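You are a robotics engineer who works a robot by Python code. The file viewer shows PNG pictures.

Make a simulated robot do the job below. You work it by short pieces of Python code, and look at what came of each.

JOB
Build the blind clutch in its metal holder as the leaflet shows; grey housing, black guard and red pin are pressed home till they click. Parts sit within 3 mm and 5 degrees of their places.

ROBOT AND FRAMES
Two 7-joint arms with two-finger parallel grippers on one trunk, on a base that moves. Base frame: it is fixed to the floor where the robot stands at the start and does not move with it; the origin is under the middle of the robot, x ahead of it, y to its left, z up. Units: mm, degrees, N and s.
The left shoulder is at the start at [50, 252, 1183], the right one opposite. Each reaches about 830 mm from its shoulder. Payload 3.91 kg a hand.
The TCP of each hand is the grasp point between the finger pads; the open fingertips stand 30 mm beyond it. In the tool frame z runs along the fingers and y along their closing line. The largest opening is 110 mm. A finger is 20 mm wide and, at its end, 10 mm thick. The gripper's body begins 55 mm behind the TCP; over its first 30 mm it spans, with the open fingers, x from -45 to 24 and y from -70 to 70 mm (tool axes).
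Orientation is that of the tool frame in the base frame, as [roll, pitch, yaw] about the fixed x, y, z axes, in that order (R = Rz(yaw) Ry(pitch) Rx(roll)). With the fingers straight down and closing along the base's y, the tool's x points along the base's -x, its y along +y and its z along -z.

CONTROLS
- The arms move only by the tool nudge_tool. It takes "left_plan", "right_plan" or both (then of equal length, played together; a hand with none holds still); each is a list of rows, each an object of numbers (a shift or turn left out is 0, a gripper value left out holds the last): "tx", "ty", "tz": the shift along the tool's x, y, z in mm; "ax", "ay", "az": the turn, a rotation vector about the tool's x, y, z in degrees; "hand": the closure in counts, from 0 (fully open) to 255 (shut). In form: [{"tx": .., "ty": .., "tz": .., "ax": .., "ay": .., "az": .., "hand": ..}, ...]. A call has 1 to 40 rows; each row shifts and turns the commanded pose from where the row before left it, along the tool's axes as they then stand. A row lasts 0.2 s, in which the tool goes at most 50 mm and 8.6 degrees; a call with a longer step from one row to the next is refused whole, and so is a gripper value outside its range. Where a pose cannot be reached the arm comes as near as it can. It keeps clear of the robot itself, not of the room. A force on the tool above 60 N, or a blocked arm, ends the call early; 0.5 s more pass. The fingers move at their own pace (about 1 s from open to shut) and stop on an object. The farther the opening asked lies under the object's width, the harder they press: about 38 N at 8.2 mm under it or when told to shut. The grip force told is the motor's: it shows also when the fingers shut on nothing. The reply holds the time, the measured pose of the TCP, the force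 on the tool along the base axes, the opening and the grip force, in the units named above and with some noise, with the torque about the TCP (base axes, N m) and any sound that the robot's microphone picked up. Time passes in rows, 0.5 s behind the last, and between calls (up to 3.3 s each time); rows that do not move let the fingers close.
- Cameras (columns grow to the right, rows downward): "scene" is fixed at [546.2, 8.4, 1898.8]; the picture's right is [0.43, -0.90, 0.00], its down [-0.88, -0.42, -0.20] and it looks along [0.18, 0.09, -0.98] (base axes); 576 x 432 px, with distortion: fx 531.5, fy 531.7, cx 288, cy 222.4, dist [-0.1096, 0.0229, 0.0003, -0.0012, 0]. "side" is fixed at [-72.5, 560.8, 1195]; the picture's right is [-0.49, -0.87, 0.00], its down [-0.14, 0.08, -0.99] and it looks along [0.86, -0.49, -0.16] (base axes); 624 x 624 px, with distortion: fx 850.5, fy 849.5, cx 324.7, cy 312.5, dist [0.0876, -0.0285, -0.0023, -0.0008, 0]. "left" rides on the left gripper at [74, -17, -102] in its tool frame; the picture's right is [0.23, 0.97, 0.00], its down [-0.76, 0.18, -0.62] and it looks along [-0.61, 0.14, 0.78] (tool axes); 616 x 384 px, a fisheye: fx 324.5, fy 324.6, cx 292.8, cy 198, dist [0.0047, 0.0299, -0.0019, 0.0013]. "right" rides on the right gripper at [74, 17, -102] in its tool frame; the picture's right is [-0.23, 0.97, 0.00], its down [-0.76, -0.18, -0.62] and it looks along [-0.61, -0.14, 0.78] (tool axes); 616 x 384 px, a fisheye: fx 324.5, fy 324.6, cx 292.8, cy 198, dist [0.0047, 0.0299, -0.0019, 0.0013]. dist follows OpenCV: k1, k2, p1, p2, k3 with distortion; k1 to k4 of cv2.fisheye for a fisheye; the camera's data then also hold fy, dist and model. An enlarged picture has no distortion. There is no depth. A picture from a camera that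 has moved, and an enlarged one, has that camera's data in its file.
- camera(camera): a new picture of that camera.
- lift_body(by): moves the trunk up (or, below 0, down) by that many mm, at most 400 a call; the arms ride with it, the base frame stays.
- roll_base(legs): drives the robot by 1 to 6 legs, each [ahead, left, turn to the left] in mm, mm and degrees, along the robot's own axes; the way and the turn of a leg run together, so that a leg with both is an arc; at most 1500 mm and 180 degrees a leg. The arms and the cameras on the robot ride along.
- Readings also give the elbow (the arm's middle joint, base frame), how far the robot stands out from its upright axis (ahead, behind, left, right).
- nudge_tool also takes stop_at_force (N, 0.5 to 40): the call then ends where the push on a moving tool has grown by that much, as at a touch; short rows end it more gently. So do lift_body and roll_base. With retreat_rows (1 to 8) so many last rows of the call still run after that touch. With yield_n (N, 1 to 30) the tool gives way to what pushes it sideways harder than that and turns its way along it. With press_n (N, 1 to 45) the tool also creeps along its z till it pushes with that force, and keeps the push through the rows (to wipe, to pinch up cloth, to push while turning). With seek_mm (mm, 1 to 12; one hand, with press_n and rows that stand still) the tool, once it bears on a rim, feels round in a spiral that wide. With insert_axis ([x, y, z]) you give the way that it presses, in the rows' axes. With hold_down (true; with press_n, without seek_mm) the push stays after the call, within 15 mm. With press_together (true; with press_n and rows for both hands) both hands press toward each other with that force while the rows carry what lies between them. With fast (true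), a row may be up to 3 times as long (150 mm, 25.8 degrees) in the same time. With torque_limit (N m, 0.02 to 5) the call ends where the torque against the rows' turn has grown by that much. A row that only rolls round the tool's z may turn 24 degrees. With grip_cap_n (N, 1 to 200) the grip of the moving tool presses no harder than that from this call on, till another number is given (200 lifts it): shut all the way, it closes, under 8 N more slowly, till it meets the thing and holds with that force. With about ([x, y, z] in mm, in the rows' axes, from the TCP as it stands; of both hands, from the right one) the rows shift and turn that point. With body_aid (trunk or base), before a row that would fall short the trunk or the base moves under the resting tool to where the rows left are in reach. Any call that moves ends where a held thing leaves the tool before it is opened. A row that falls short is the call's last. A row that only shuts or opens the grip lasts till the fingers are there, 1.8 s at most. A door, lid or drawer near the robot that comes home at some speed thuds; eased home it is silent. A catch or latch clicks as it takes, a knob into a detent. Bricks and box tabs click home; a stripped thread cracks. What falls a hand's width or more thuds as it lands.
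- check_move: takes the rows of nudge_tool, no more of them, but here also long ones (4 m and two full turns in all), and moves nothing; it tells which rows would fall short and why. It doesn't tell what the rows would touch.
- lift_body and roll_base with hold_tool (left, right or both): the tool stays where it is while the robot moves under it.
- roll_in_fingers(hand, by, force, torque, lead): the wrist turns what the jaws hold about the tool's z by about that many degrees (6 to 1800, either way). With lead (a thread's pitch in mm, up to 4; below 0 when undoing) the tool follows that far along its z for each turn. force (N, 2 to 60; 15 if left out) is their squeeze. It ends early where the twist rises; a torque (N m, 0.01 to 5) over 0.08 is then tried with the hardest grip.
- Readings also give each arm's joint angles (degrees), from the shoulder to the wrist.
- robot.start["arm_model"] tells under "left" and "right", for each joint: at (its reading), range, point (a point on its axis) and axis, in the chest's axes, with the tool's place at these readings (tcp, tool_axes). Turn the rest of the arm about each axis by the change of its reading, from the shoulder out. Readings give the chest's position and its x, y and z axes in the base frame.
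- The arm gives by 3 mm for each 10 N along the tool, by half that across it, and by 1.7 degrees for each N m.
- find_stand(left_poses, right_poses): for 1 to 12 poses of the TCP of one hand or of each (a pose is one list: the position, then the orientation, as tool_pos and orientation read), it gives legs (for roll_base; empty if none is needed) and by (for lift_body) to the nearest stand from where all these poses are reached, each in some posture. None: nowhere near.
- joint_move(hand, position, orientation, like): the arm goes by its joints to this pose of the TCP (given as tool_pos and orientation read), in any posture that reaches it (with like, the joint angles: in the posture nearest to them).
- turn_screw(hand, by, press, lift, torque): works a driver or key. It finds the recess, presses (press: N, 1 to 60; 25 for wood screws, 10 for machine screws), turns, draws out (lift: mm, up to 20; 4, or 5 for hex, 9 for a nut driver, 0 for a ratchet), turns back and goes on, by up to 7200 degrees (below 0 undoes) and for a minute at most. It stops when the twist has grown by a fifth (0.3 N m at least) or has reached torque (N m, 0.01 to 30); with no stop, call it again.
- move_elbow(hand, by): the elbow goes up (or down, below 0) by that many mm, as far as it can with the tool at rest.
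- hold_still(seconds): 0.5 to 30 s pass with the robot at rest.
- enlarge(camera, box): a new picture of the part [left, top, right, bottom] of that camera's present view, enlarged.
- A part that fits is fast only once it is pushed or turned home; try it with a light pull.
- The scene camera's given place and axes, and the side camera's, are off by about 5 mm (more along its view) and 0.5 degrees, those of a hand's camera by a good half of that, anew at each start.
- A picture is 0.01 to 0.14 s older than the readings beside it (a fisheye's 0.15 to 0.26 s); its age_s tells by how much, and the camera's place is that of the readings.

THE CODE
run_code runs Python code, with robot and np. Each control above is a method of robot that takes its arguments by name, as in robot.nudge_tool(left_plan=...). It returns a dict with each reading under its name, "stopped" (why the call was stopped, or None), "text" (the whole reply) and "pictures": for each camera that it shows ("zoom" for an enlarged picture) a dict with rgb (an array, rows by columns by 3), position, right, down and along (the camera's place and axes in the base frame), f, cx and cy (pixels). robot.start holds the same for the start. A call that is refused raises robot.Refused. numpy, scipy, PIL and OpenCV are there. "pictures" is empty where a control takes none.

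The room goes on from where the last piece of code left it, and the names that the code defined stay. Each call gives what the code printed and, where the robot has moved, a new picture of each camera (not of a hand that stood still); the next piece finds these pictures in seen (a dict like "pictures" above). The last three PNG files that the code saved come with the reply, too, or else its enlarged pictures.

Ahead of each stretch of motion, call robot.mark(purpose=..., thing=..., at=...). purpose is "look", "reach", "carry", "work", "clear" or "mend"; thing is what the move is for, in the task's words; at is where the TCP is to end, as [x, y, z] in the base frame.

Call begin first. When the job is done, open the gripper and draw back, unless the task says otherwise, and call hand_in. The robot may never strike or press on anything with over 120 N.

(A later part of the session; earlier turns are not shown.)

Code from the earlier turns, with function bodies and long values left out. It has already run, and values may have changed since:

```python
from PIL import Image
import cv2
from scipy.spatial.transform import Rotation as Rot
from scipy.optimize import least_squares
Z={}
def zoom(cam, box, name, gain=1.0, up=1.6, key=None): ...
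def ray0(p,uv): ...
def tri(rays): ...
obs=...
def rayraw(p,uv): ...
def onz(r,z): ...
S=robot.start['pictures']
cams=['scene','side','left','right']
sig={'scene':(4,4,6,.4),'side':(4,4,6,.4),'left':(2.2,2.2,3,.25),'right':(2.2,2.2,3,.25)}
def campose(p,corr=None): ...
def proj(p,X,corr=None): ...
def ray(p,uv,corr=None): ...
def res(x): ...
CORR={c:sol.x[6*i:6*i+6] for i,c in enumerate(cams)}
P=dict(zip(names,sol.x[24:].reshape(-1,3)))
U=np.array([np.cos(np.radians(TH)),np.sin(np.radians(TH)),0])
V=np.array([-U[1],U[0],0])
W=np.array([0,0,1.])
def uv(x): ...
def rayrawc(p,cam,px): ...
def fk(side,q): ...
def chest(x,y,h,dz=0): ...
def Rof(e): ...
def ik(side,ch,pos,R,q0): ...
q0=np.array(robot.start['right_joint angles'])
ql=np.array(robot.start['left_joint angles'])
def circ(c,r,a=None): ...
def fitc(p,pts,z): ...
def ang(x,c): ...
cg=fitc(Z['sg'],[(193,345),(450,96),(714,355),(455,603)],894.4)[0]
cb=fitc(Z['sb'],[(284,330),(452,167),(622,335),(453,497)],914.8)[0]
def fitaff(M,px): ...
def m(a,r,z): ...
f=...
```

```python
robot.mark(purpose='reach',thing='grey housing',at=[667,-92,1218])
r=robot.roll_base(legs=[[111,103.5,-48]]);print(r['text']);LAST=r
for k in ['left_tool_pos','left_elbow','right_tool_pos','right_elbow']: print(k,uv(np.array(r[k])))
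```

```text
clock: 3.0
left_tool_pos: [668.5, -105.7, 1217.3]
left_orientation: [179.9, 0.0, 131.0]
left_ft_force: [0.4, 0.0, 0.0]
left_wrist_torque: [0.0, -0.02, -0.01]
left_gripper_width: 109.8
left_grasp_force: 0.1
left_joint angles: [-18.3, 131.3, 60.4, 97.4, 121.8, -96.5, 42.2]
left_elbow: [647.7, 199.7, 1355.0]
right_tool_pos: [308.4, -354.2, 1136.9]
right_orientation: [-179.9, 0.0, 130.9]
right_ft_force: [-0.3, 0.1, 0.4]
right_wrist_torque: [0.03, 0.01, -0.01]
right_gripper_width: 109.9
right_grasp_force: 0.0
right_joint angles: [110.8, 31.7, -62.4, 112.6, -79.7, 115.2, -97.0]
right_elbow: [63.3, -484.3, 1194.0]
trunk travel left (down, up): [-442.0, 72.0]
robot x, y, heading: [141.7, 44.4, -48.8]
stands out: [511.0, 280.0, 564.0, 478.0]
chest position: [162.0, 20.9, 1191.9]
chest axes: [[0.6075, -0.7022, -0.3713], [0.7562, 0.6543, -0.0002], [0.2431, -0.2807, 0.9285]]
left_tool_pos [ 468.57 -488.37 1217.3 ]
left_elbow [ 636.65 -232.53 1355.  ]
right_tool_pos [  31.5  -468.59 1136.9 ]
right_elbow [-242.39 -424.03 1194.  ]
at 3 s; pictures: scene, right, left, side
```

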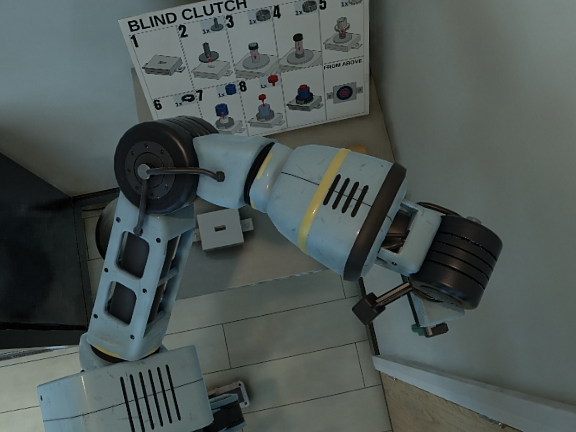

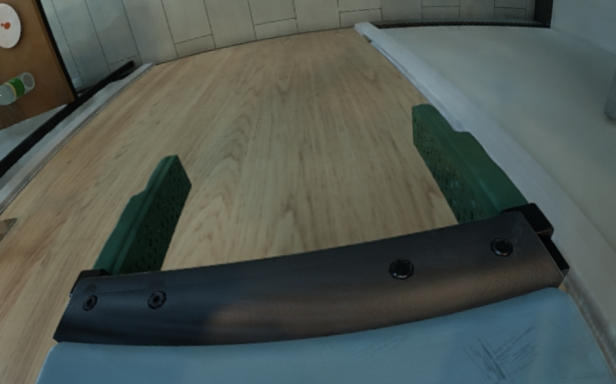

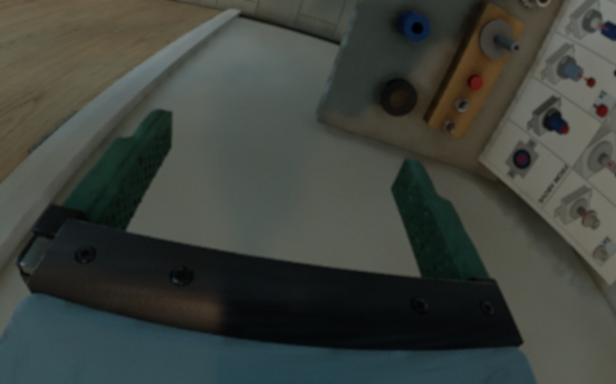

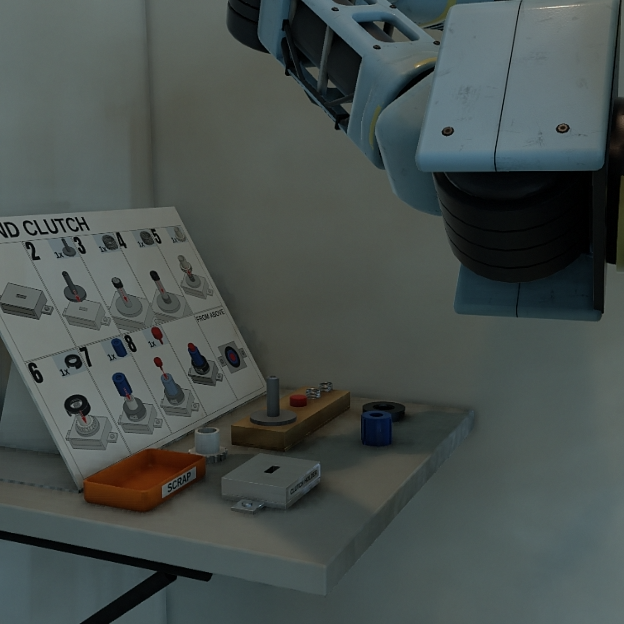

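```python
from scipy.spatial.transform import Slerp
def cnt(w): return float(np.clip(255*(1-w/110.),0,255))
def pose(r=None):
    r=r or LAST;return np.array(r['left_tool_pos'],float),Rof(r['left_orientation'])
def RY(yaw): return Rof([180,0,yaw])
def mkrows(p0,R0,Ps,Rs,hands=None):
    rows=[];p,R=p0,R0
    for i,(q,Q) in enumerate(zip(Ps,Rs)):
        t=R.T@(q-p);a=np.degrees(Rot.from_matrix(R.T@Q).as_rotvec())
        row=dict(zip(['tx','ty','tz','ax','ay','az'],[float(round(x,3)) for x in [*t,*a]]))
        if hands is not None and hands[i] is not None: row['hand']=float(hands[i])
        rows.append(row);p,R=q,Q
    return rows
def plan(wps,R1=None,vmax=40,acc=12,blend=40,width=None,wfrom=0.,start=None,rspan=(0,1)):
    p0,R0=start or pose();R1=R0 if R1 is None else R1
    pts=[p0]+[np.array(w,float) for w in wps];dense=[p0]
    for i in range(1,len(pts)-1):
        a,b,c=pts[i-1:i+2];la,lc=np.linalg.norm(a-b),np.linalg.norm(c-b)
        bl=blend[i-1] if isinstance(blend,(list,tuple)) else blend
        A=b+(a-b)/la*min(bl,la*(1 if i==1 else .5));C=b+(c-b)/lc*min(bl,lc*(1 if i==len(pts)-2 else .5))
        for t in np.linspace(0,1,20): dense.append((1-t)**2*A+2*t*(1-t)*b+t*t*C)
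    dense.append(pts[-1]);dense=np.array(dense)
    s=np.r_[0,np.cumsum(np.linalg.norm(np.diff(dense,axis=0),axis=1))];L=s[-1]
    angd=np.degrees(Rot.from_matrix(R0.T@R1).magnitude())
    n=1
    while True:
        v=np.minimum(vmax,acc*np.minimum(np.arange(n)+.6,np.arange(n)[::-1]+.5))
        if v.sum()>=L and angd*v.max()/v.sum()/(rspan[1]-rspan[0])<8: break
        n+=1
    fr=np.cumsum(v)/v.sum();fr[-1]=1
    Ps=np.array([np.interp(fr*L,s,dense[:,k]) for k in range(3)]).T
    Rs=Slerp([0,1],Rot.from_matrix([R0,R1]))(np.clip((fr-rspan[0])/(rspan[1]-rspan[0]),0,1)).as_matrix()
    return mkrows(p0,R0,Ps,Rs,[None if width is None or f<wfrom else cnt(width) for f in fr])
def show(r):
    for l in r['text'].split('\n'):
        if not l.startswith(('right_','stands','chest axes','robot x')): print(l)
    print('uv tcp',uv(np.array(r['left_tool_pos'])),'elbow',uv(np.array(r['left_elbow'])))
def nudge(rows,**kw):
    global LAST
    r=robot.nudge_tool(left_plan=rows,**kw);LAST=r;show(r);return r
def projraw(p,cam,X):
    R=np.array([p['right'],p['down'],p['along']]).T;c=CORR[cam]
    o=np.array(p['position'])+R@c[:3];R=R@Rot.from_rotvec(np.radians(c[3:])).as_matrix()
    q=((np.array(X,float)-o)@R).reshape(1,-1,3);K=np.array([[p['f'],0,p['cx']],[0,p['fy'],p['cy']],[0,0,1.]])
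    fn=cv2.fisheye.projectPoints if p['model']=='fisheye' else cv2.projectPoints
    return fn(q,np.zeros(3),np.zeros(3),K,np.array(p['dist'],float))[0].reshape(-1,2)
def look(cam,X,half,name,gain=2,key=None):
    p=robot.camera(camera=cam)['pictures'][cam];c=projraw(p,cam,X)[0];H,Wd=p['rgb'].shape[:2]
    c=np.clip(c,[half,half],[Wd-half,H-half])
    z=zoom(cam,[c[0]-half,c[1]-half,c[0]+half,c[1]+half],name,gain,key=key);z['tcp']=pose();return z
look('left',(P['post']+P['guard'])/2,75,None,2.5,key='l1')
YAW=127.2
tgt=np.r_[P['post'][:2],1000]
robot.mark(purpose='reach',thing='grey housing',at=[float(x) for x in np.r_[P['post'][:2],943]])
rows=plan([tgt+[0,0,70],tgt],RY(YAW),blend=70,width=45)
print(len(rows),robot.check_move(left_plan=rows)['text'])
nudge(rows)
look('left',P['post']-[0,0,25],85,'a.png',2.5,key='l2');look('side',P['post']-[0,0,5],55,'b.png',2.5,key='d4');Image.fromarray(Z['l1']['im']).save('c.png')
```

```text
13 every row is in reach
clock: 5.9
left_tool_pos: [809.1, 133.0, 999.6]
left_orientation: [-179.8, 0.2, 127.2]
left_ft_force: [-0.6, 0.6, 0.8]
left_wrist_torque: [0.0, 0.01, -0.01]
left_gripper_width: 44.5
left_grasp_force: 0.0
left_joint angles: [-14.0, 84.5, 40.9, 102.8, 87.0, -95.5, 5.6]
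left_elbow: [624.3, 379.5, 1160.9]
left joints allow a turn about the tool's z of: [170.0, -160.0]
trunk travel left (down, up): [-442.0, 72.0]
chest position: [161.6, 21.1, 1191.9]
uv tcp [ 724.88 -383.24  999.6 ] elbow [ 726.72  -75.17 1160.9 ]
at 6 s; pictures: scene, left, side, a.png, b.png, c.png
```

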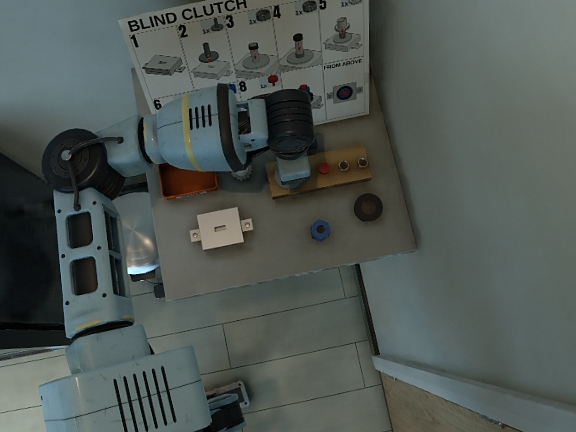

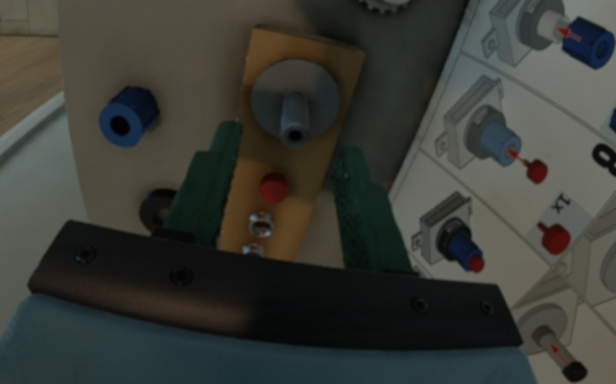

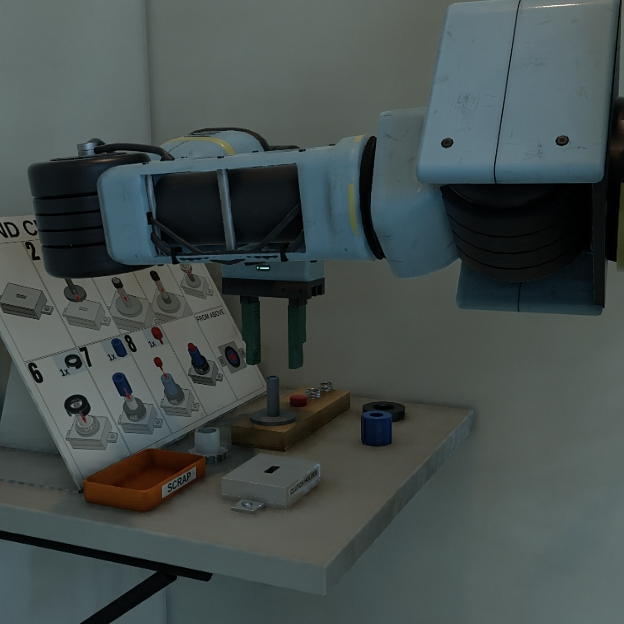

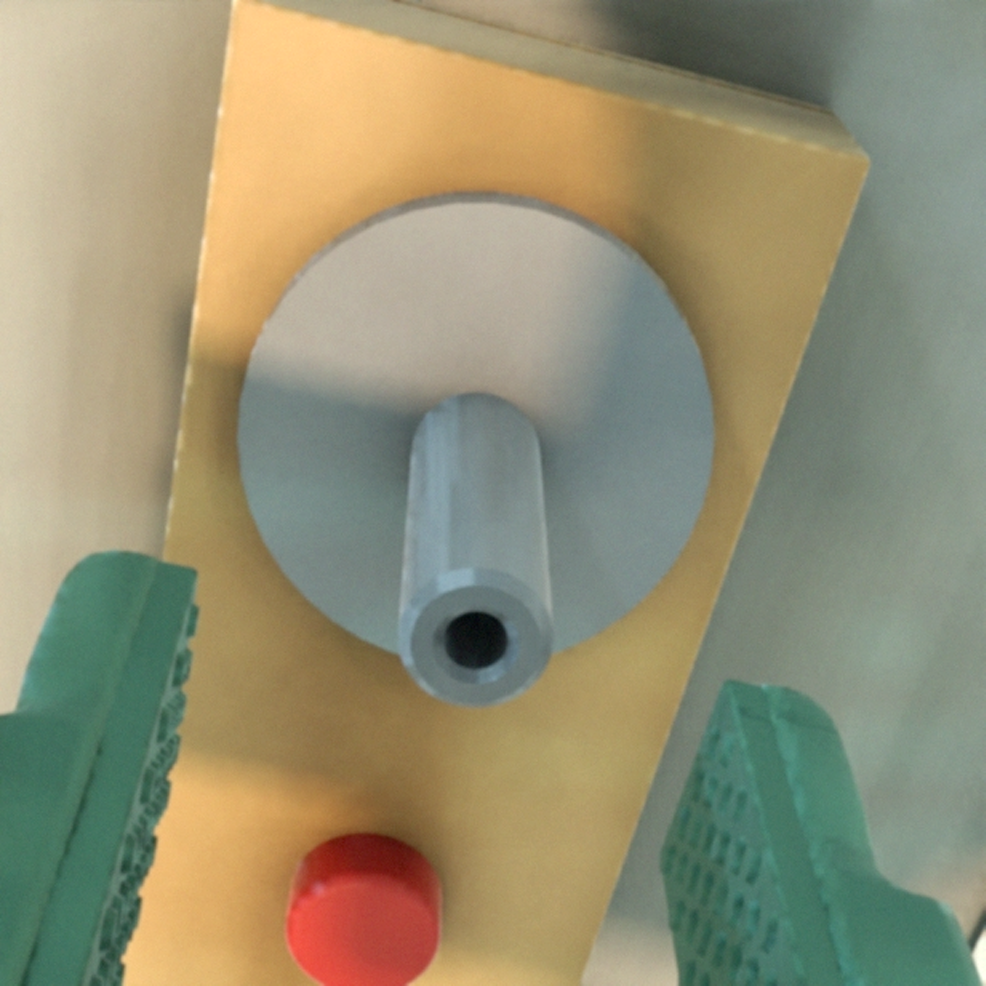

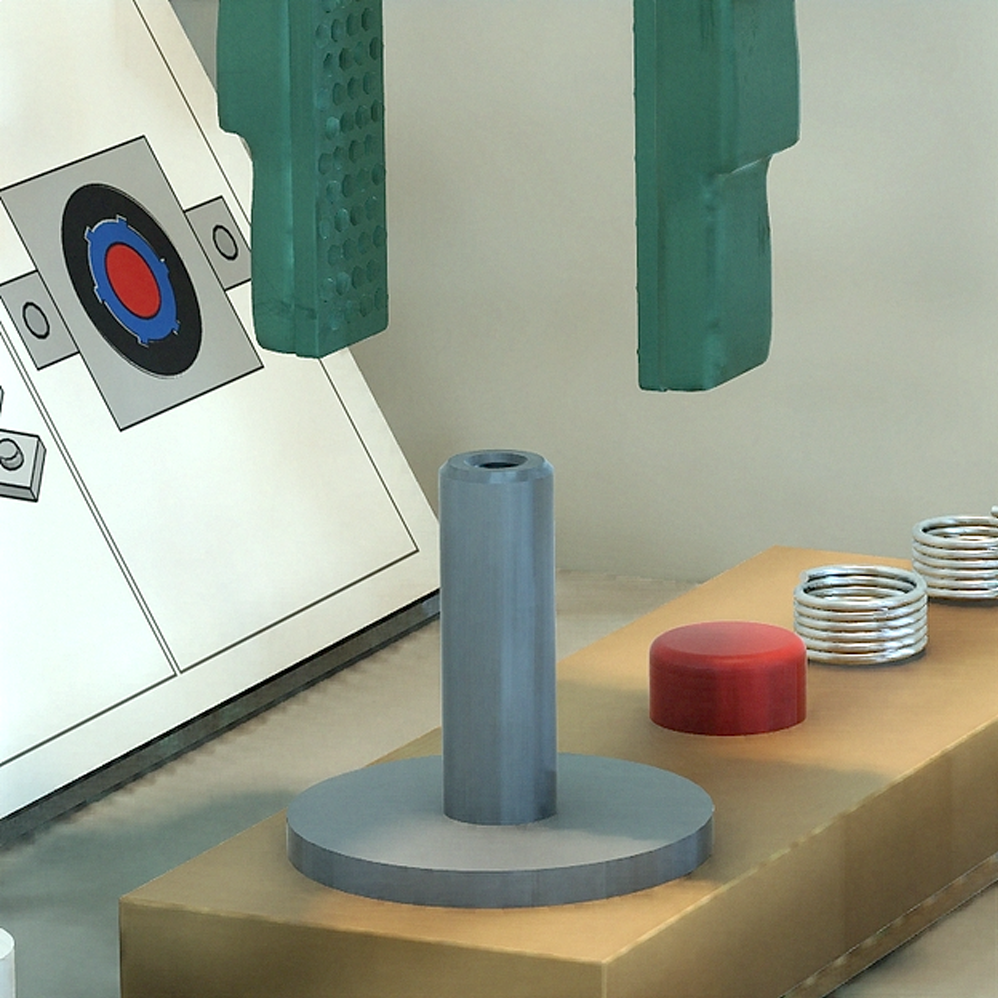

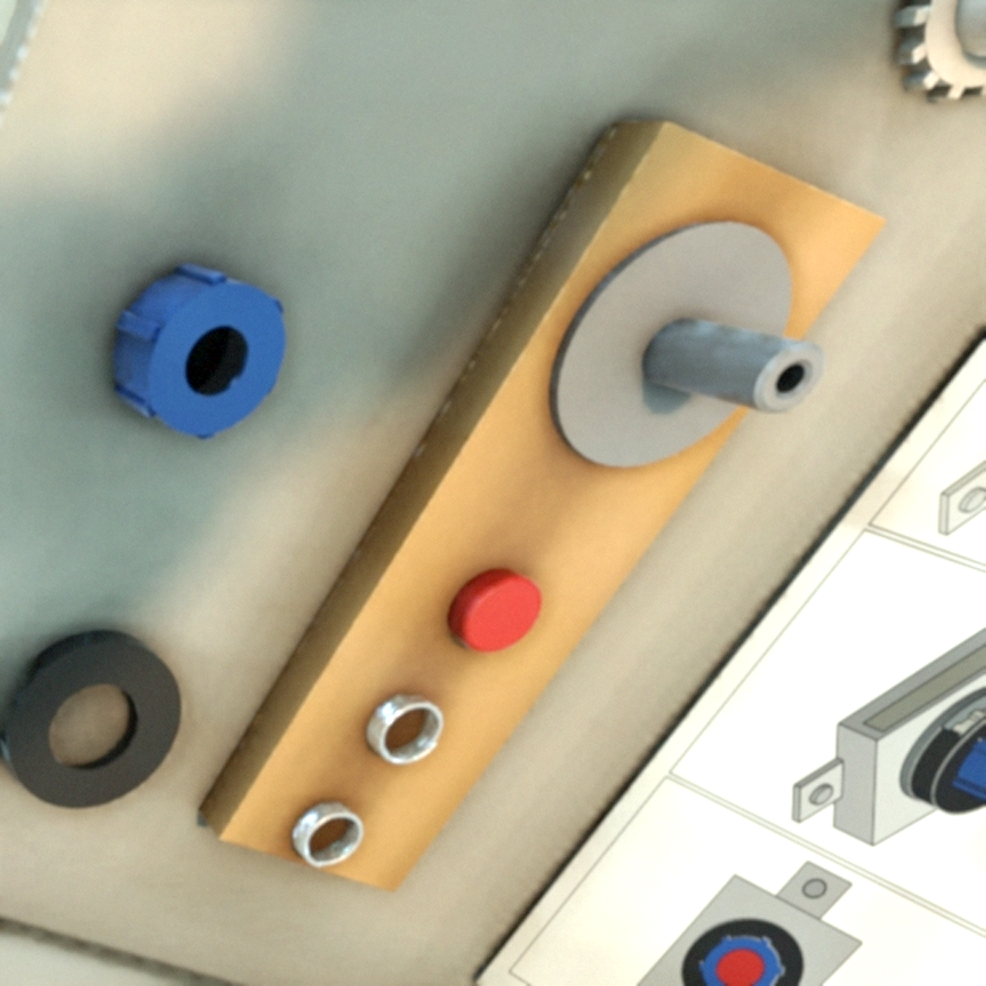

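```python
def add(key,d):
    for k,q in d.items(): obs.setdefault(k,[]).append((key,q))
add('l1',{'post':(791,377),'bFL':(667,122),'bBL':(886,220),'bFR':(219,838),'red':(499,611),'sp1':(410,732),'sp2':(332,837),'blue':(217,360),'guard':(94,726)})
add('l2',{'post':(476,643),'bBL':(869,157)})
Z['l0']['tcp']=Z['f1']['tcp']=Z['f2']['tcp']=pose(robot.start)
fobs=[('l2',(197,568),1,-1,44.5),('l2',(727,681),1,1,44.5),('l2',(661,865),-1,1,44.5),('l0',(330,80),1,-1,109.8),('l0',(336,328),-1,-1,109.8),
('d4',(320,359),1,1,44.5),('d4',(388,329),-1,1,44.5),('d4',(638,390),1,-1,44.5),('f1',(573,897),1,1,109.8),('f2',(317,884),-1,-1,109.8),('f2',(495,886),1,-1,109.8)]
for k in ['l0','l1','l2']:
    p=Z[k];t,R=p['tcp'];print(k,R.T@(p['position']-t),R.T@p['right']*100,R.T@p['along']*100)
for i in range(4):
    p=robot.camera(camera='left')['pictures']['left'];print(p['position'],p['along']*100)
def bundle():
    global CORR,P,PAD,DP
    names=list(obs);X0=np.array([tri([ray(Z[a],b) for a,b in obs[k]])[0] for k in names])
    lk=sorted({a for k in names for a,b in obs[k] if Z[a]['cam']=='left'});n0=27+6*len(lk)
    def res(x,verbose=False):
        corr={c:x[6*i:6*i+6] for i,c in enumerate(cams)};X=dict(zip(names,x[n0:].reshape(-1,3)));r=[];pad=x[24:27];dp=dict(zip(lk,x[27:n0].reshape(-1,6)))
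        for c in cams: s=sig[c]; r+=list(corr[c]/np.array([s[0],s[1],s[2],s[3],s[3],s[3]]))
        r+=list(pad/.4)
        for k in lk: r+=list(dp[k]/np.array([.25,.25,.25,.07,.07,.07]))
        for k in names:
            for a,b in obs[k]:
                cc=dict(corr,left=corr['left']+dp[a]) if a in dp else corr
                e=proj(Z[a],X[k],cc)-b;r+=list(e/1.5)
                if verbose and np.abs(e).max()>3: print('big',k,a,e)
        for a,b,sx,sy,w in fobs:
            t,R=Z[a]['tcp'];e=proj(Z[a],t+R@[sx*(10+pad[0]),sy*(w/2+pad[1]),30+pad[2]],corr)-b;r+=list(e/(5. if a[0]=='f' else 2.5))
            if verbose: print('fin',a,e)
        for g in (['hFL','hFR','hBL','hBR','slFL','slFR','slBL','slBR'],['bFL','bBL','bFR']):
            hz=np.array([X[k][2] for k in g]); r+=list((hz-hz.mean())/.15)
        return np.array(r)
    sol=least_squares(res,np.r_[np.concatenate([CORR[c] for c in cams]),np.zeros(n0-24),X0.ravel()],loss='soft_l1');res(sol.x,True)
    CORR={c:sol.x[6*i:6*i+6] for i,c in enumerate(cams)};P=dict(zip(names,sol.x[n0:].reshape(-1,3)));PAD=sol.x[24:27];DP=dict(zip(lk,sol.x[27:n0].reshape(-1,6)))
    print(CORR,PAD,DP,sol.cost)
    for k in P: print(k,P[k],uv(P[k]))
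bundle()
```

```text
l0 [  74.93  -16.75 -102.77] [22.7  97.39 -0.01] [-60.85  14.19  78.08]
l1 [  74.37  -18.91 -103.43] [22.63 97.41  0.37] [-60.71  13.81  78.25]
l2 [  73.85  -18.23 -102.2 ] [22.6  97.42  0.02] [-60.79  14.08  78.14]
[ 750.   181.3 1101.6] [ 47.92 -40.29 -77.98]
[ 750.   181.3 1101.6] [ 47.92 -40.29 -77.98]
[ 750.   181.3 1101.6] [ 47.92 -40.29 -77.98]
[ 750.   181.3 1101.6] [ 47.92 -40.29 -77.98]
big slBL s1 [3.07 1.51]
big bFL l0 [-3.14 -1.59]
big red l1 [4.2  1.17]
fin l2 [11.86 -0.04]
fin l2 [ 1.11 -3.73]
fin l2 [ 0.84 -8.91]
fin l0 [-0.99  3.79]
fin l0 [-2.63  1.99]
fin d4 [-0.72  0.9 ]
fin d4 [ 2.07 -0.36]
fin d4 [1.11 1.11]
fin f1 [3.09 0.9 ]
fin f2 [-1.05 -1.61]
fin f2 [-2.55 -0.32]
{'scene': array([-1.71,  0.62, -1.79, -0.26, -0.03, -0.03]), 'side': array([ 0.17,  0.4 ,  0.18, -0.24, -0.13, -0.04]), 'left': array([ 2.66, -0.95, -0.34,  0.06, -0.18, -0.01]), 'right': array([-0.15, -0.46,  1.53,  0.07, -0.03, -0.08])} [-0.14  0.79 -0.04] {'l0': array([ 0.01, -0.06, -0.01,  0.07, -0.01,  0.07]), 'l1': array([ 0.05,  0.06,  0.05, -0.08,  0.01,  0.01]), 'l2': array([-0.17, -0.03,  0.02,  0.  , -0.04, -0.01])} 31.54770288407036
hFL [608.13 219.62 902.49] [ 617.17 -192.74  902.49]
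hFR [655.93 156.49 902.45] [ 617.08 -271.93  902.45]
hBL [663.2  261.35 902.42] [ 686.27 -192.79  902.42]
hBR [710.98 198.39 902.46] [ 686.26 -271.83  902.46]
slFL [649.25 214.66 902.51] [ 646.93 -221.55  902.51]
slFR [662.46 197.6  902.48] [ 647.13 -243.13  902.48]
slBL [657.   220.18 902.45] [ 656.44 -221.84  902.45]
slBR [670.1  203.24 902.42] [ 656.63 -243.26  902.42]
post [809.84 134.96 956.27] [ 726.66 -382.12  956.27]
spr [785.47 227.87 911.5 ] [ 763.42 -293.39  911.5 ]
bFL [758.08 145.67 904.1 ] [ 691.91 -342.3   904.1 ]
bBL [813.11 187.42 904.15] [ 760.98 -342.32  904.15]
bFR [878.31 -13.01 904.09] [ 691.73 -541.39  904.09]
red [851.04  79.53 915.05] [ 725.96 -451.19  915.05]
sp1 [872.47  47.18 914.39] [ 723.47 -489.91  914.39]
sp2 [893.79  15.94 913.79] [ 721.56 -527.69  913.79]
blue [739.12  34.83 913.65] [ 609.79 -419.13  913.65]
guard [823.35 -31.04 893.11] [ 637.05 -522.52  893.11]
at 6 s; pictures: none, as the robot has not moved
```

```python
for i in range(4):
    r=robot.hold_still(seconds=0.5);p=robot.camera(camera='left')['pictures']['left'];t,R=pose(r)
    print(r['clock'],t,r['left_orientation'],r['left_ft_force'],r['left_gripper_width'],p['position'],R.T@(p['position']-t),R.T@p['right']*100,R.T@p['along']*100)
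LAST=r
print(Z['l2']['position'],seen['left']['position'])
```

```text
6.4 [809.1 132.8 999.9] [-179.8, 0.3, 127.2] [0.4, 0.1, 0.0] 44.5 [ 749.9  181.2 1101.9] [  73.81  -18.25 -102.32] [22.61 97.41  0.01] [-60.7   14.08  78.21]
6.9 [ 809.1  132.7 1000. ] [-179.8, 0.3, 127.2] [1.3, 0.9, 0.3] 44.5 [ 749.9  181.1 1101.9] [  73.81  -18.25 -102.22] [22.62 97.41  0.01] [-60.7   14.08  78.21]
7.4 [ 809.1  132.7 1000. ] [-179.8, 0.3, 127.2] [-0.3, -0.5, -0.2] 44.5 [ 749.9  181.1 1102. ] [  73.81  -18.25 -102.32] [22.61 97.41  0.  ] [-60.7   14.08  78.21]
8.0 [ 809.1  132.7 1000. ] [-179.8, 0.3, 127.2] [0.7, -0.1, 0.1] 44.5 [ 749.9  181.1 1102. ] [  73.81  -18.25 -102.32] [22.61 97.41  0.  ] [-60.69  14.08  78.21]
[ 750.   181.3 1101.6] [ 750.   181.3 1101.6]
at 8 s; pictures: scene, side
```

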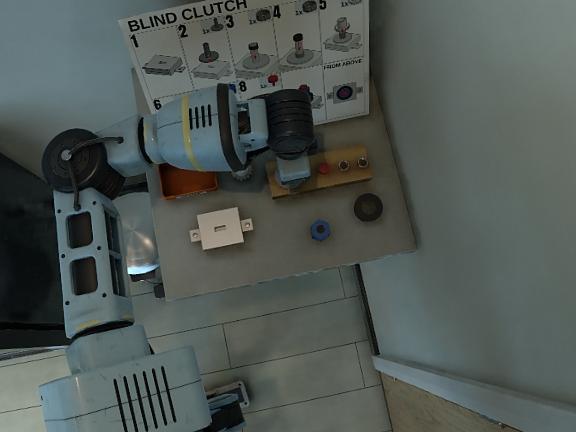

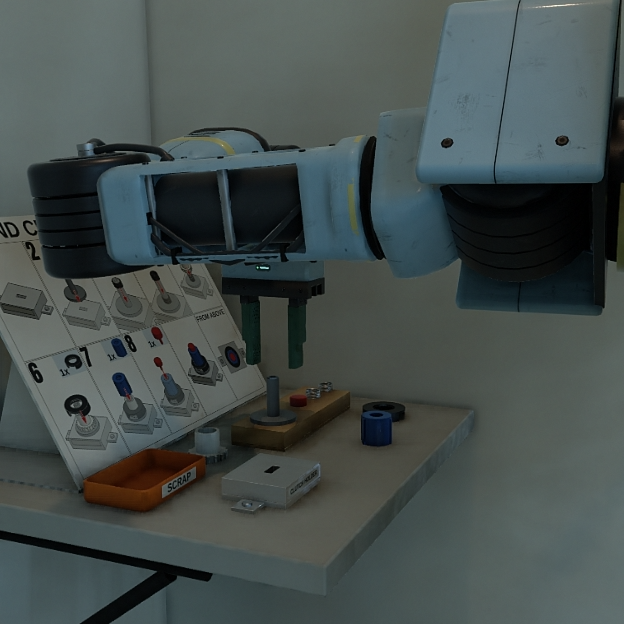

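```python
MC=np.array([74.3,-17.3,-102.3]);rr=np.array([.2265,.974,0]);aa=np.array([-.6077,.1413,.7815]);rr/=np.linalg.norm(rr);aa-=rr*(aa@rr);aa/=np.linalg.norm(aa);MR=np.array([rr,np.cross(aa,rr),aa]).T
def tcpcam(p=None):
    p=p or robot.camera(camera='left')['pictures']['left']
    R=Rot.from_matrix(np.array([p['right'],p['down'],p['along']]).T@MR.T).as_matrix();return np.array(p['position'])-R@MC,R
for k in ['l0','l1','l2']: Z[k]['tcp']=tcpcam(Z[k])
Z['f1']['tcp']=Z['f2']['tcp']=Z['l0']['tcp'];Z['d4']['tcp']=Z['l2']['tcp']
def look(cam,X,half,name,gain=2,key=None):
    p=robot.camera(camera=cam)['pictures'][cam];c=projraw(p,cam,X)[0];H,Wd=p['rgb'].shape[:2]
    c=np.clip(c,[half,half],[Wd-half,H-half])
    z=zoom(cam,[c[0]-half,c[1]-half,c[0]+half,c[1]+half],name,gain,key=key);z['tcp']=tcpcam(z if cam=='left' else None);return z
bundle()
def overlay(p,curves,name):
    im=p['im'].copy()
    for c in curves:
        for q in np.atleast_2d(proj(p,c)):
            cv2.circle(im,(int(round(q[0])),int(round(q[1]))),1,(255,0,255),-1)
    Image.fromarray(im).save(name)
c=P['post'];cv=[circ(c-[0,0,1.5],7.5),circ(c-[0,0,47],28),circ(c-[0,0,47],7.5),c]
overlay(Z['l2'],cv,'a.png');overlay(Z['d4'],cv,'b.png')
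```

```text
big slBL s1 [3.13 1.5 ]
big bFL l0 [-3.78 -1.51]
big red l1 [4.3  1.27]
fin l2 [0.3  0.34]
fin l2 [ 0.3 -2.1]
fin l2 [-0.01 -6.13]
fin l0 [1.17 0.42]
fin l0 [-0.09  2.37]
fin d4 [-0.27  0.08]
fin d4 [ 2.05 -1.25]
fin d4 [5.11 0.88]
fin f1 [-1.45  0.19]
fin f2 [ 0.58 -2.33]
fin f2 [-0.34 -0.05]
{'scene': array([-1.24,  0.64, -0.85, -0.29, -0.02,  0.13]), 'side': array([-1.62, -0.92, -0.36, -0.31,  0.02, -0.07]), 'left': array([ 2.12, -1.04,  1.25,  0.1 , -0.21,  0.11]), 'right': array([-0.23, -0.43,  1.85,  0.08, -0.07, -0.04])} [-0.16  1.03 -0.06] {'l0': array([-0.02, -0.02, -0.04,  0.02, -0.05,  0.05]), 'l1': array([ 0.01,  0.03, -0.03, -0.02,  0.02,  0.01]), 'l2': array([-0.29,  0.08, -0.  , -0.01, -0.05, -0.01])} 27.60025581363991
hFL [608.41 219.07 902.32] [ 617.07 -193.35  902.32]
hFR [655.96 155.88 902.28] [ 616.74 -272.42  902.28]
hBL [663.53 260.7  902.24] [ 686.14 -193.51  902.24]
hBR [711.09 197.65 902.27] [ 685.9  -272.49  902.27]
slFL [649.49 214.04 902.33] [ 646.74 -222.19  902.33]
slFR [662.63 196.95 902.31] [ 646.88 -243.75  902.31]
slBL [657.24 219.54 902.27] [ 656.24 -222.49  902.27]
slBR [670.28 202.58 902.25] [ 656.38 -243.89  902.25]
post [809.76 134.04 955.91] [ 726.04 -382.81  955.91]
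spr [785.68 226.94 911.16] [ 763.03 -294.25  911.16]
bFL [758.09 144.78 903.81] [ 691.37 -343.01  903.81]
bBL [813.19 186.36 903.82] [ 760.4  -343.21  903.82]
bFR [877.6  -14.06 903.78] [ 690.53 -541.79  903.78]
red [850.72  78.48 914.73] [ 725.07 -451.84  914.73]
sp1 [872.    46.11 914.07] [ 722.45 -490.48  914.07]
sp2 [893.18  14.84 913.47] [ 720.42 -528.19  913.47]
blue [738.75  33.98 913.5 ] [ 608.98 -419.58  913.5 ]
guard [822.59 -31.98 892.89] [ 635.88 -522.81  892.89]
at 8 s; pictures: a.png, b.png
```

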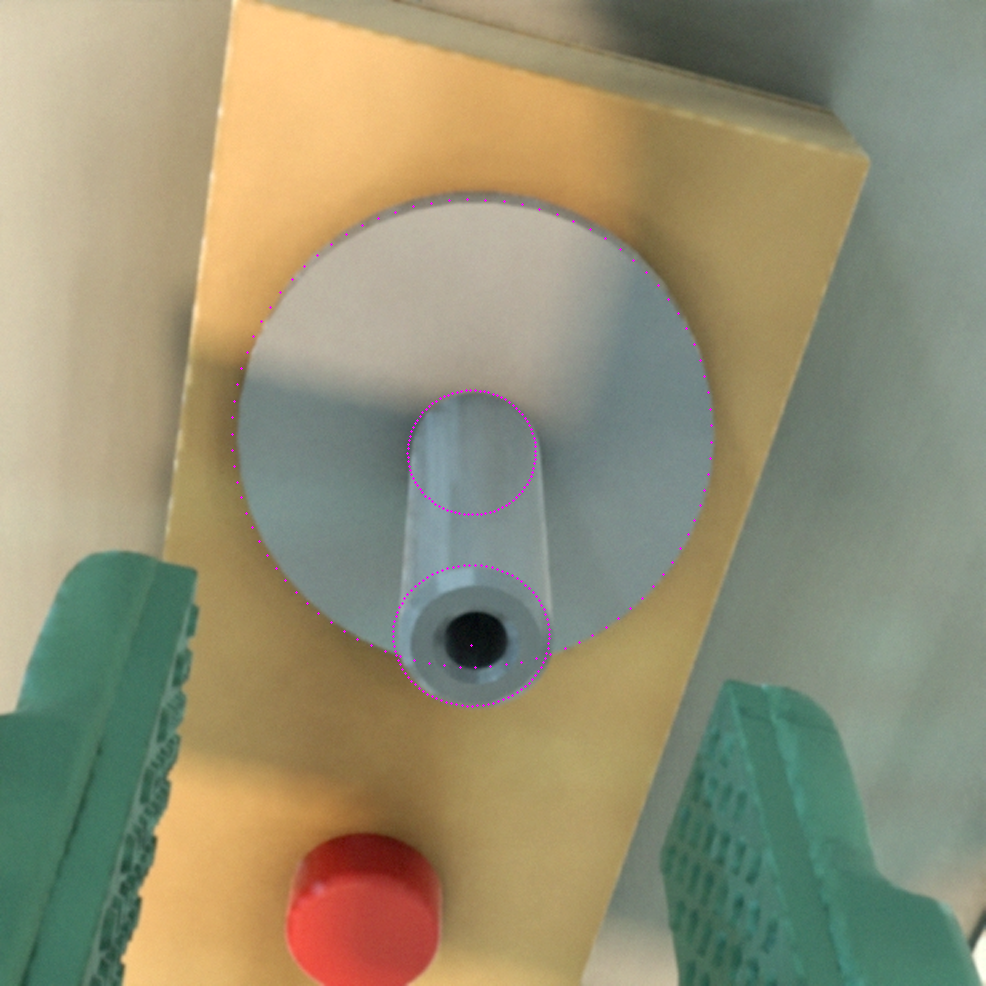

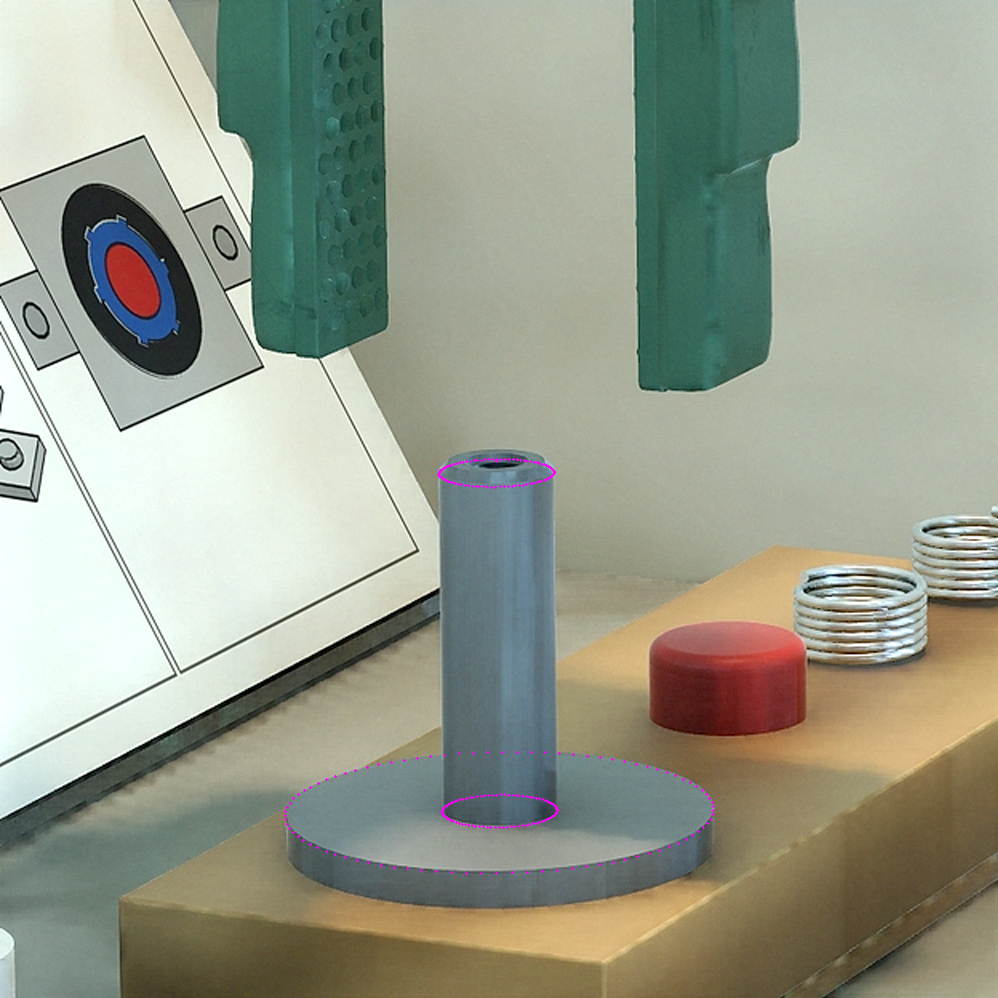

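```python
def pose(r=None):
    if r is None: return tcpcam()
    return np.array(r['left_tool_pos'],float),Rof(r['left_orientation'])
def st():
    t,R=tcpcam();print('cam tcp',uv(t),Rot.from_matrix(R).as_euler('xyz',degrees=True));return t,R
def nudge(rows,**kw):
    global LAST
    r=robot.nudge_tool(left_plan=rows,**kw);LAST=r;show(r);st();return r
def xyz(u,v,z): return U*u+V*v+W*z
def mark(purpose,thing,at): robot.mark(purpose=purpose,thing=thing,at=[float(round(x,1)) for x in at])
YAW=127.0
g=xyz(726.3,-382.8,941)
nudge(plan([g],RY(YAW),vmax=22,acc=9,width=26))
t,R=tcpcam()
if np.linalg.norm(t-g)<2.5:
    nudge(mkrows(t,R,[g],[RY(YAW)])+[{'hand':255}])
look('left',P['post']-[0,0,35],100,'a.png',2.5,key='l3');look('side',P['post']-[0,0,25],50,'b.png',2.5,key='d5')
```

```text
clock: 9.3
left_tool_pos: [809.8, 136.1, 940.8]
left_orientation: [-180.0, -0.2, 127.1]
left_ft_force: [0.1, 0.6, -0.2]
left_wrist_torque: [-0.02, 0.01, 0.01]
left_gripper_width: 25.4
left_grasp_force: 0.1
left_joint angles: [-24.1, 86.1, 39.4, 101.6, 86.1, -84.4, 5.4]
left_elbow: [626.4, 377.3, 1167.0]
left joints allow a turn about the tool's z of: [170.0, -160.0]
trunk travel left (down, up): [-442.0, 72.0]
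chest position: [161.6, 21.1, 1192.1]
uv tcp [ 727.32 -381.2   940.8 ] elbow [ 727.06  -78.19 1167.  ]
cam tcp [ 726.62 -382.9   941.39] [-179.92   -0.37  127.2 ]
clock: 10.0
left_tool_pos: [809.8, 136.4, 940.7]
left_orientation: [179.9, 0.2, 126.7]
left_ft_force: [0.8, 0.5, 0.0]
left_wrist_torque: [0.06, -0.02, -0.01]
left_gripper_width: 13.8
left_grasp_force: 37.8
left_joint angles: [-24.0, 85.7, 39.5, 102.0, 85.5, -84.4, 5.2]
left_elbow: [623.1, 380.7, 1162.5]
left joints allow a turn about the tool's z of: [170.0, -160.0]
trunk travel left (down, up): [-442.0, 72.0]
chest position: [161.7, 21.2, 1192.1]
uv tcp [ 727.5  -380.96  940.7 ] elbow [ 726.49  -73.49 1162.5 ]
cam tcp [ 726.56 -383.63  941.71] [179.86   0.05 126.86]
at 10 s; pictures: scene, left, side, a.png, b.png
```

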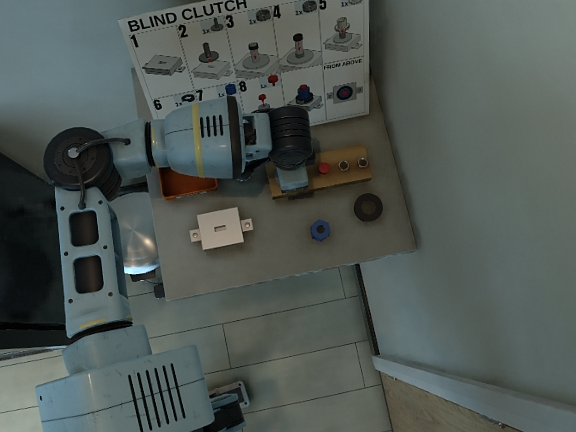

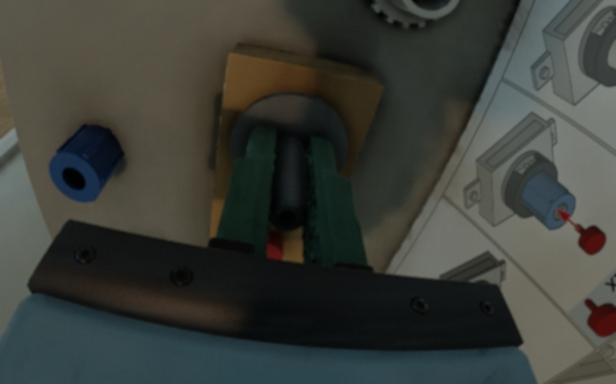

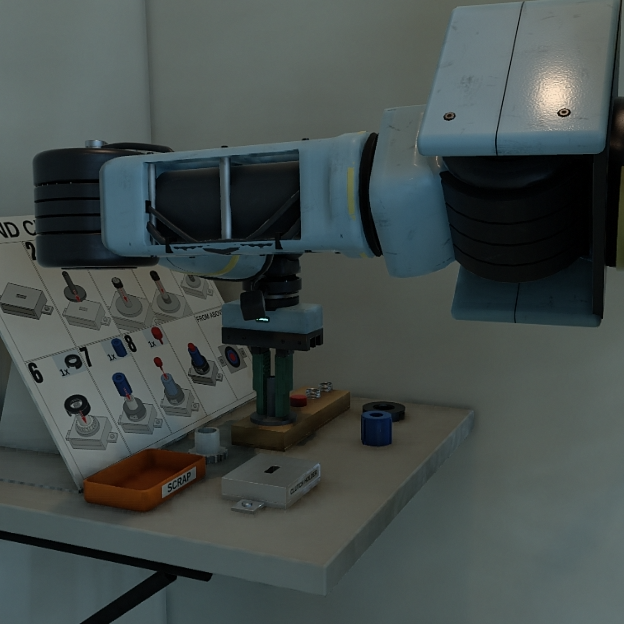

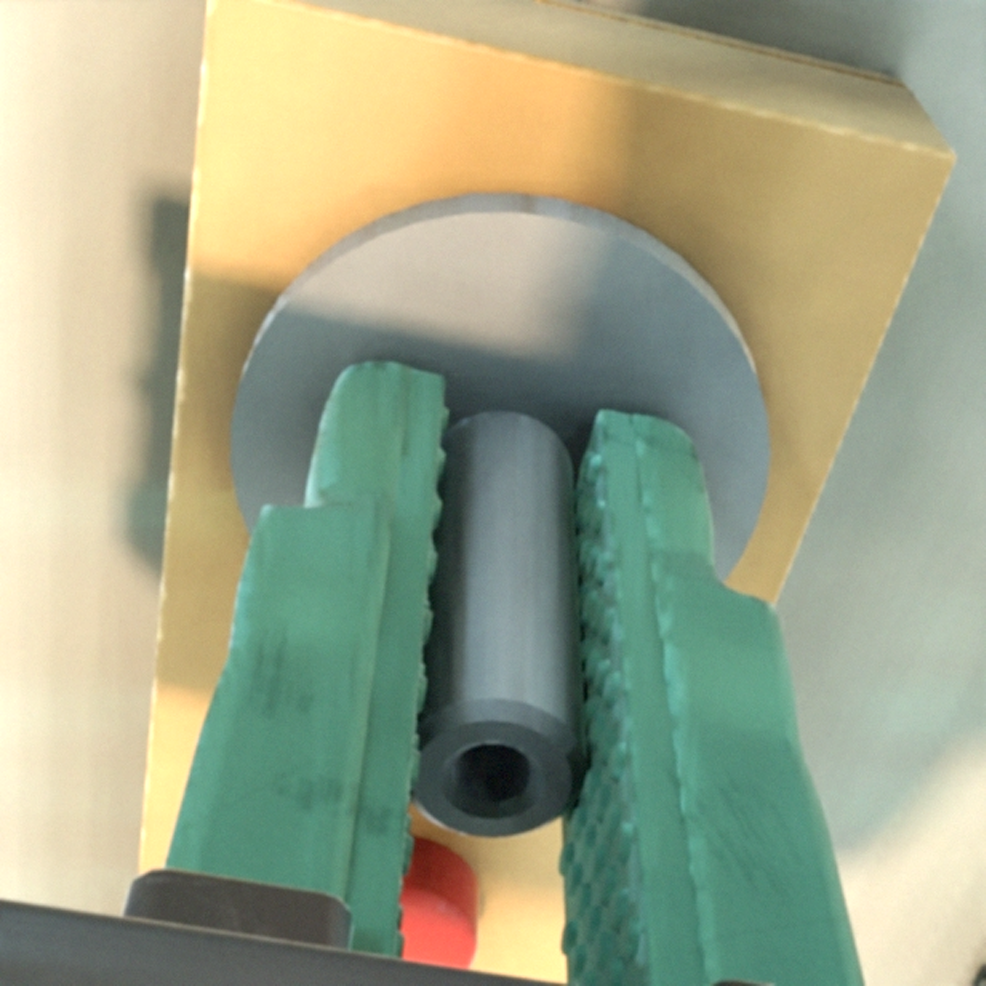

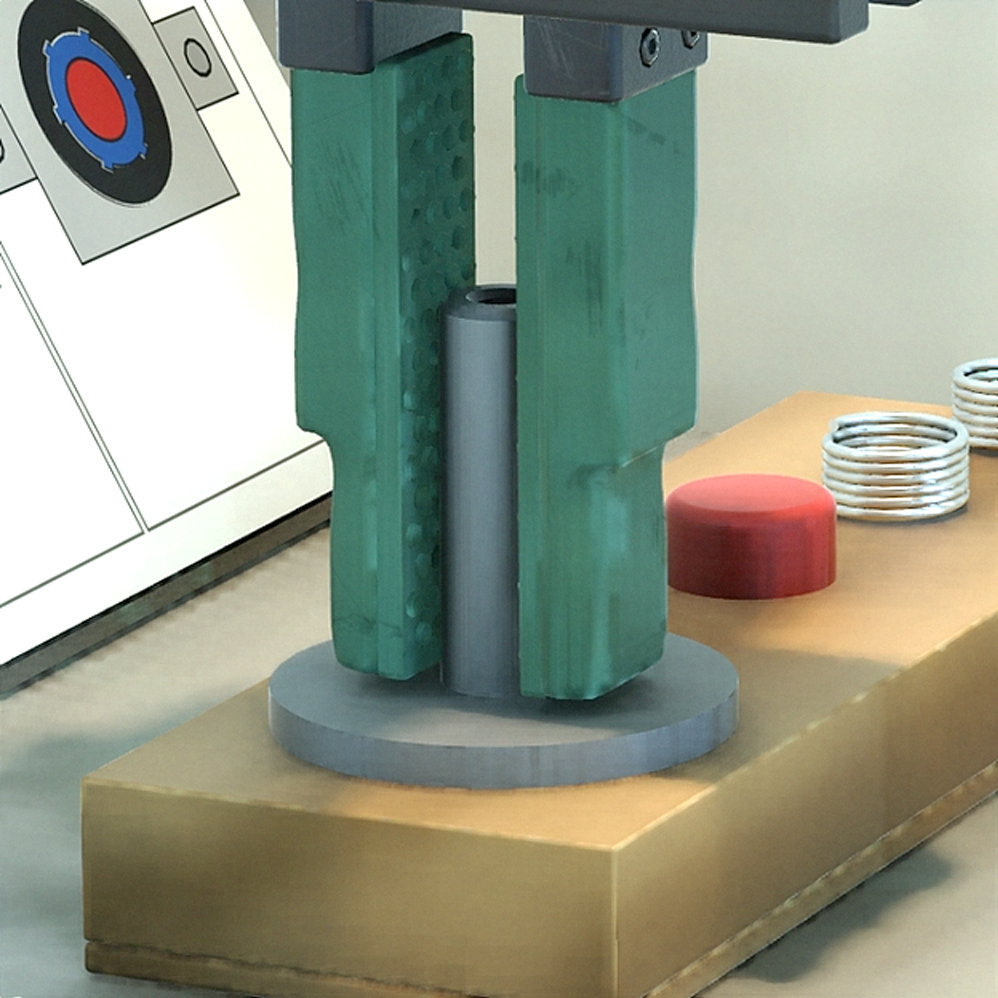

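```python
def withtcp(p,t,R):
    q=dict(p);M=R@MR;q['position']=t+R@MC;q['right'],q['down'],q['along']=M.T;return q
def fpt(t,R,sx,sy,w): return t+R@[sx*(10+PAD[0]),sy*(w/2+PAD[1]),30+PAD[2]]
for nm,(t,R) in [('cam',tcpcam()),('read',pose(LAST))]:
    q=withtcp(Z['l3'],t,R)
    print(nm,proj(q,P['bBL'])-(955,156),proj(q,P['post'])-(493,775),proj(Z['d5'],fpt(t,R,1,1,13.8))-(407,680),proj(Z['d5'],fpt(t,R,1,-1,13.8))-(521,697))
    def f(x):
        q=withtcp(Z['l3'],x,R);return np.r_[proj(q,P['bBL'])-(955,156),proj(q,P['post'])-(493,775),proj(Z['d5'],fpt(x,R,1,1,13.8))-(407,680),proj(Z['d5'],fpt(x,R,1,-1,13.8))-(521,697)]
    s=least_squares(f,t);print(uv(s.x),s.fun)
print(proj(Z['l3'],fpt(*tcpcam(),1,-1,13.8))-(445,376),proj(Z['l3'],fpt(*tcpcam(),1,1,13.8))-(598,409))
```

```text
cam [ -7.02 -21.29] [  0.22 -20.95] [-7.15 -9.83] [ -1.76 -11.12]
[ 725.79 -382.35  940.77] [-2.34 -2.58  6.35  0.43 -6.21  1.38 -0.66  0.19]
read [-24.84   6.63] [-18.64  10.63] [-24.13   3.39] [-18.81   2.21]
[ 725.75 -382.22  940.85] [-2.34 -3.19  6.28  1.31 -6.05  1.07 -0.66 -0.13]
[0.56 1.24] [3.97 0.87]
at 10 s; pictures: none, as the robot has not moved
```

```python
HC=np.mean([P[k] for k in ['hFL','hFR','hBL','hBR']],0);print(uv(HC))
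CUR=[xyz(725.8,-382.3,940.8),RY(127.0)]
def go(wps,R1=None,kw={},extra=[],**k):
    R1=CUR[1] if R1 is None else R1
    rows=plan(wps,R1,start=(CUR[0],CUR[1]),**k)+extra
    c=robot.check_move(left_plan=rows)['text']
    if 'every row' not in c: print(c);raise RuntimeError('short')
    r=nudge(rows,**kw);CUR[0]=np.array(wps[-1],float);CUR[1]=R1;print('aim',uv(CUR[0]),len(rows),'rows');return r
tgt=np.r_[HC[:2],962]
mark('carry','grey housing',np.r_[HC[:2],939])
go([CUR[0]+[0,0,42],np.r_[HC[:2],978],tgt],vmax=28,acc=7,blend=[18,14])
look('left',HC+[0,0,12],110,'a.png',2,key='l4');look('side',HC+[0,0,18],56,'b.png',2.5,key='d6');look('scene',P['post']-[0,0,52],45,'c.png',2,key='s4')
```

```text
[ 651.46 -232.95  902.28]
clock: 12.9
left_tool_pos: [661.5, 210.4, 960.8]
left_orientation: [179.9, 0.2, 126.7]
left_ft_force: [-0.5, 0.4, -0.5]
left_wrist_torque: [0.02, 0.02, 0.0]
left_gripper_width: 13.8
left_grasp_force: 37.9
left_joint angles: [-42.1, 56.8, 67.6, 135.2, 79.9, -99.7, 9.8]
left_elbow: [501.7, 469.8, 1101.9]
left joints allow a turn about the tool's z of: [180.0, -160.0]
trunk travel left (down, up): [-442.0, 72.0]
chest position: [161.6, 21.0, 1192.1]
uv tcp [ 654.11 -232.35  960.8 ] elbow [ 683.66   70.88 1101.9 ]
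cam tcp [ 652.59 -233.05  960.62] [179.86   0.06 126.78]
aim [ 651.46 -232.95  962.  ] 12 rows
at 13 s; pictures: scene, left, side, a.png, b.png, c.png
```

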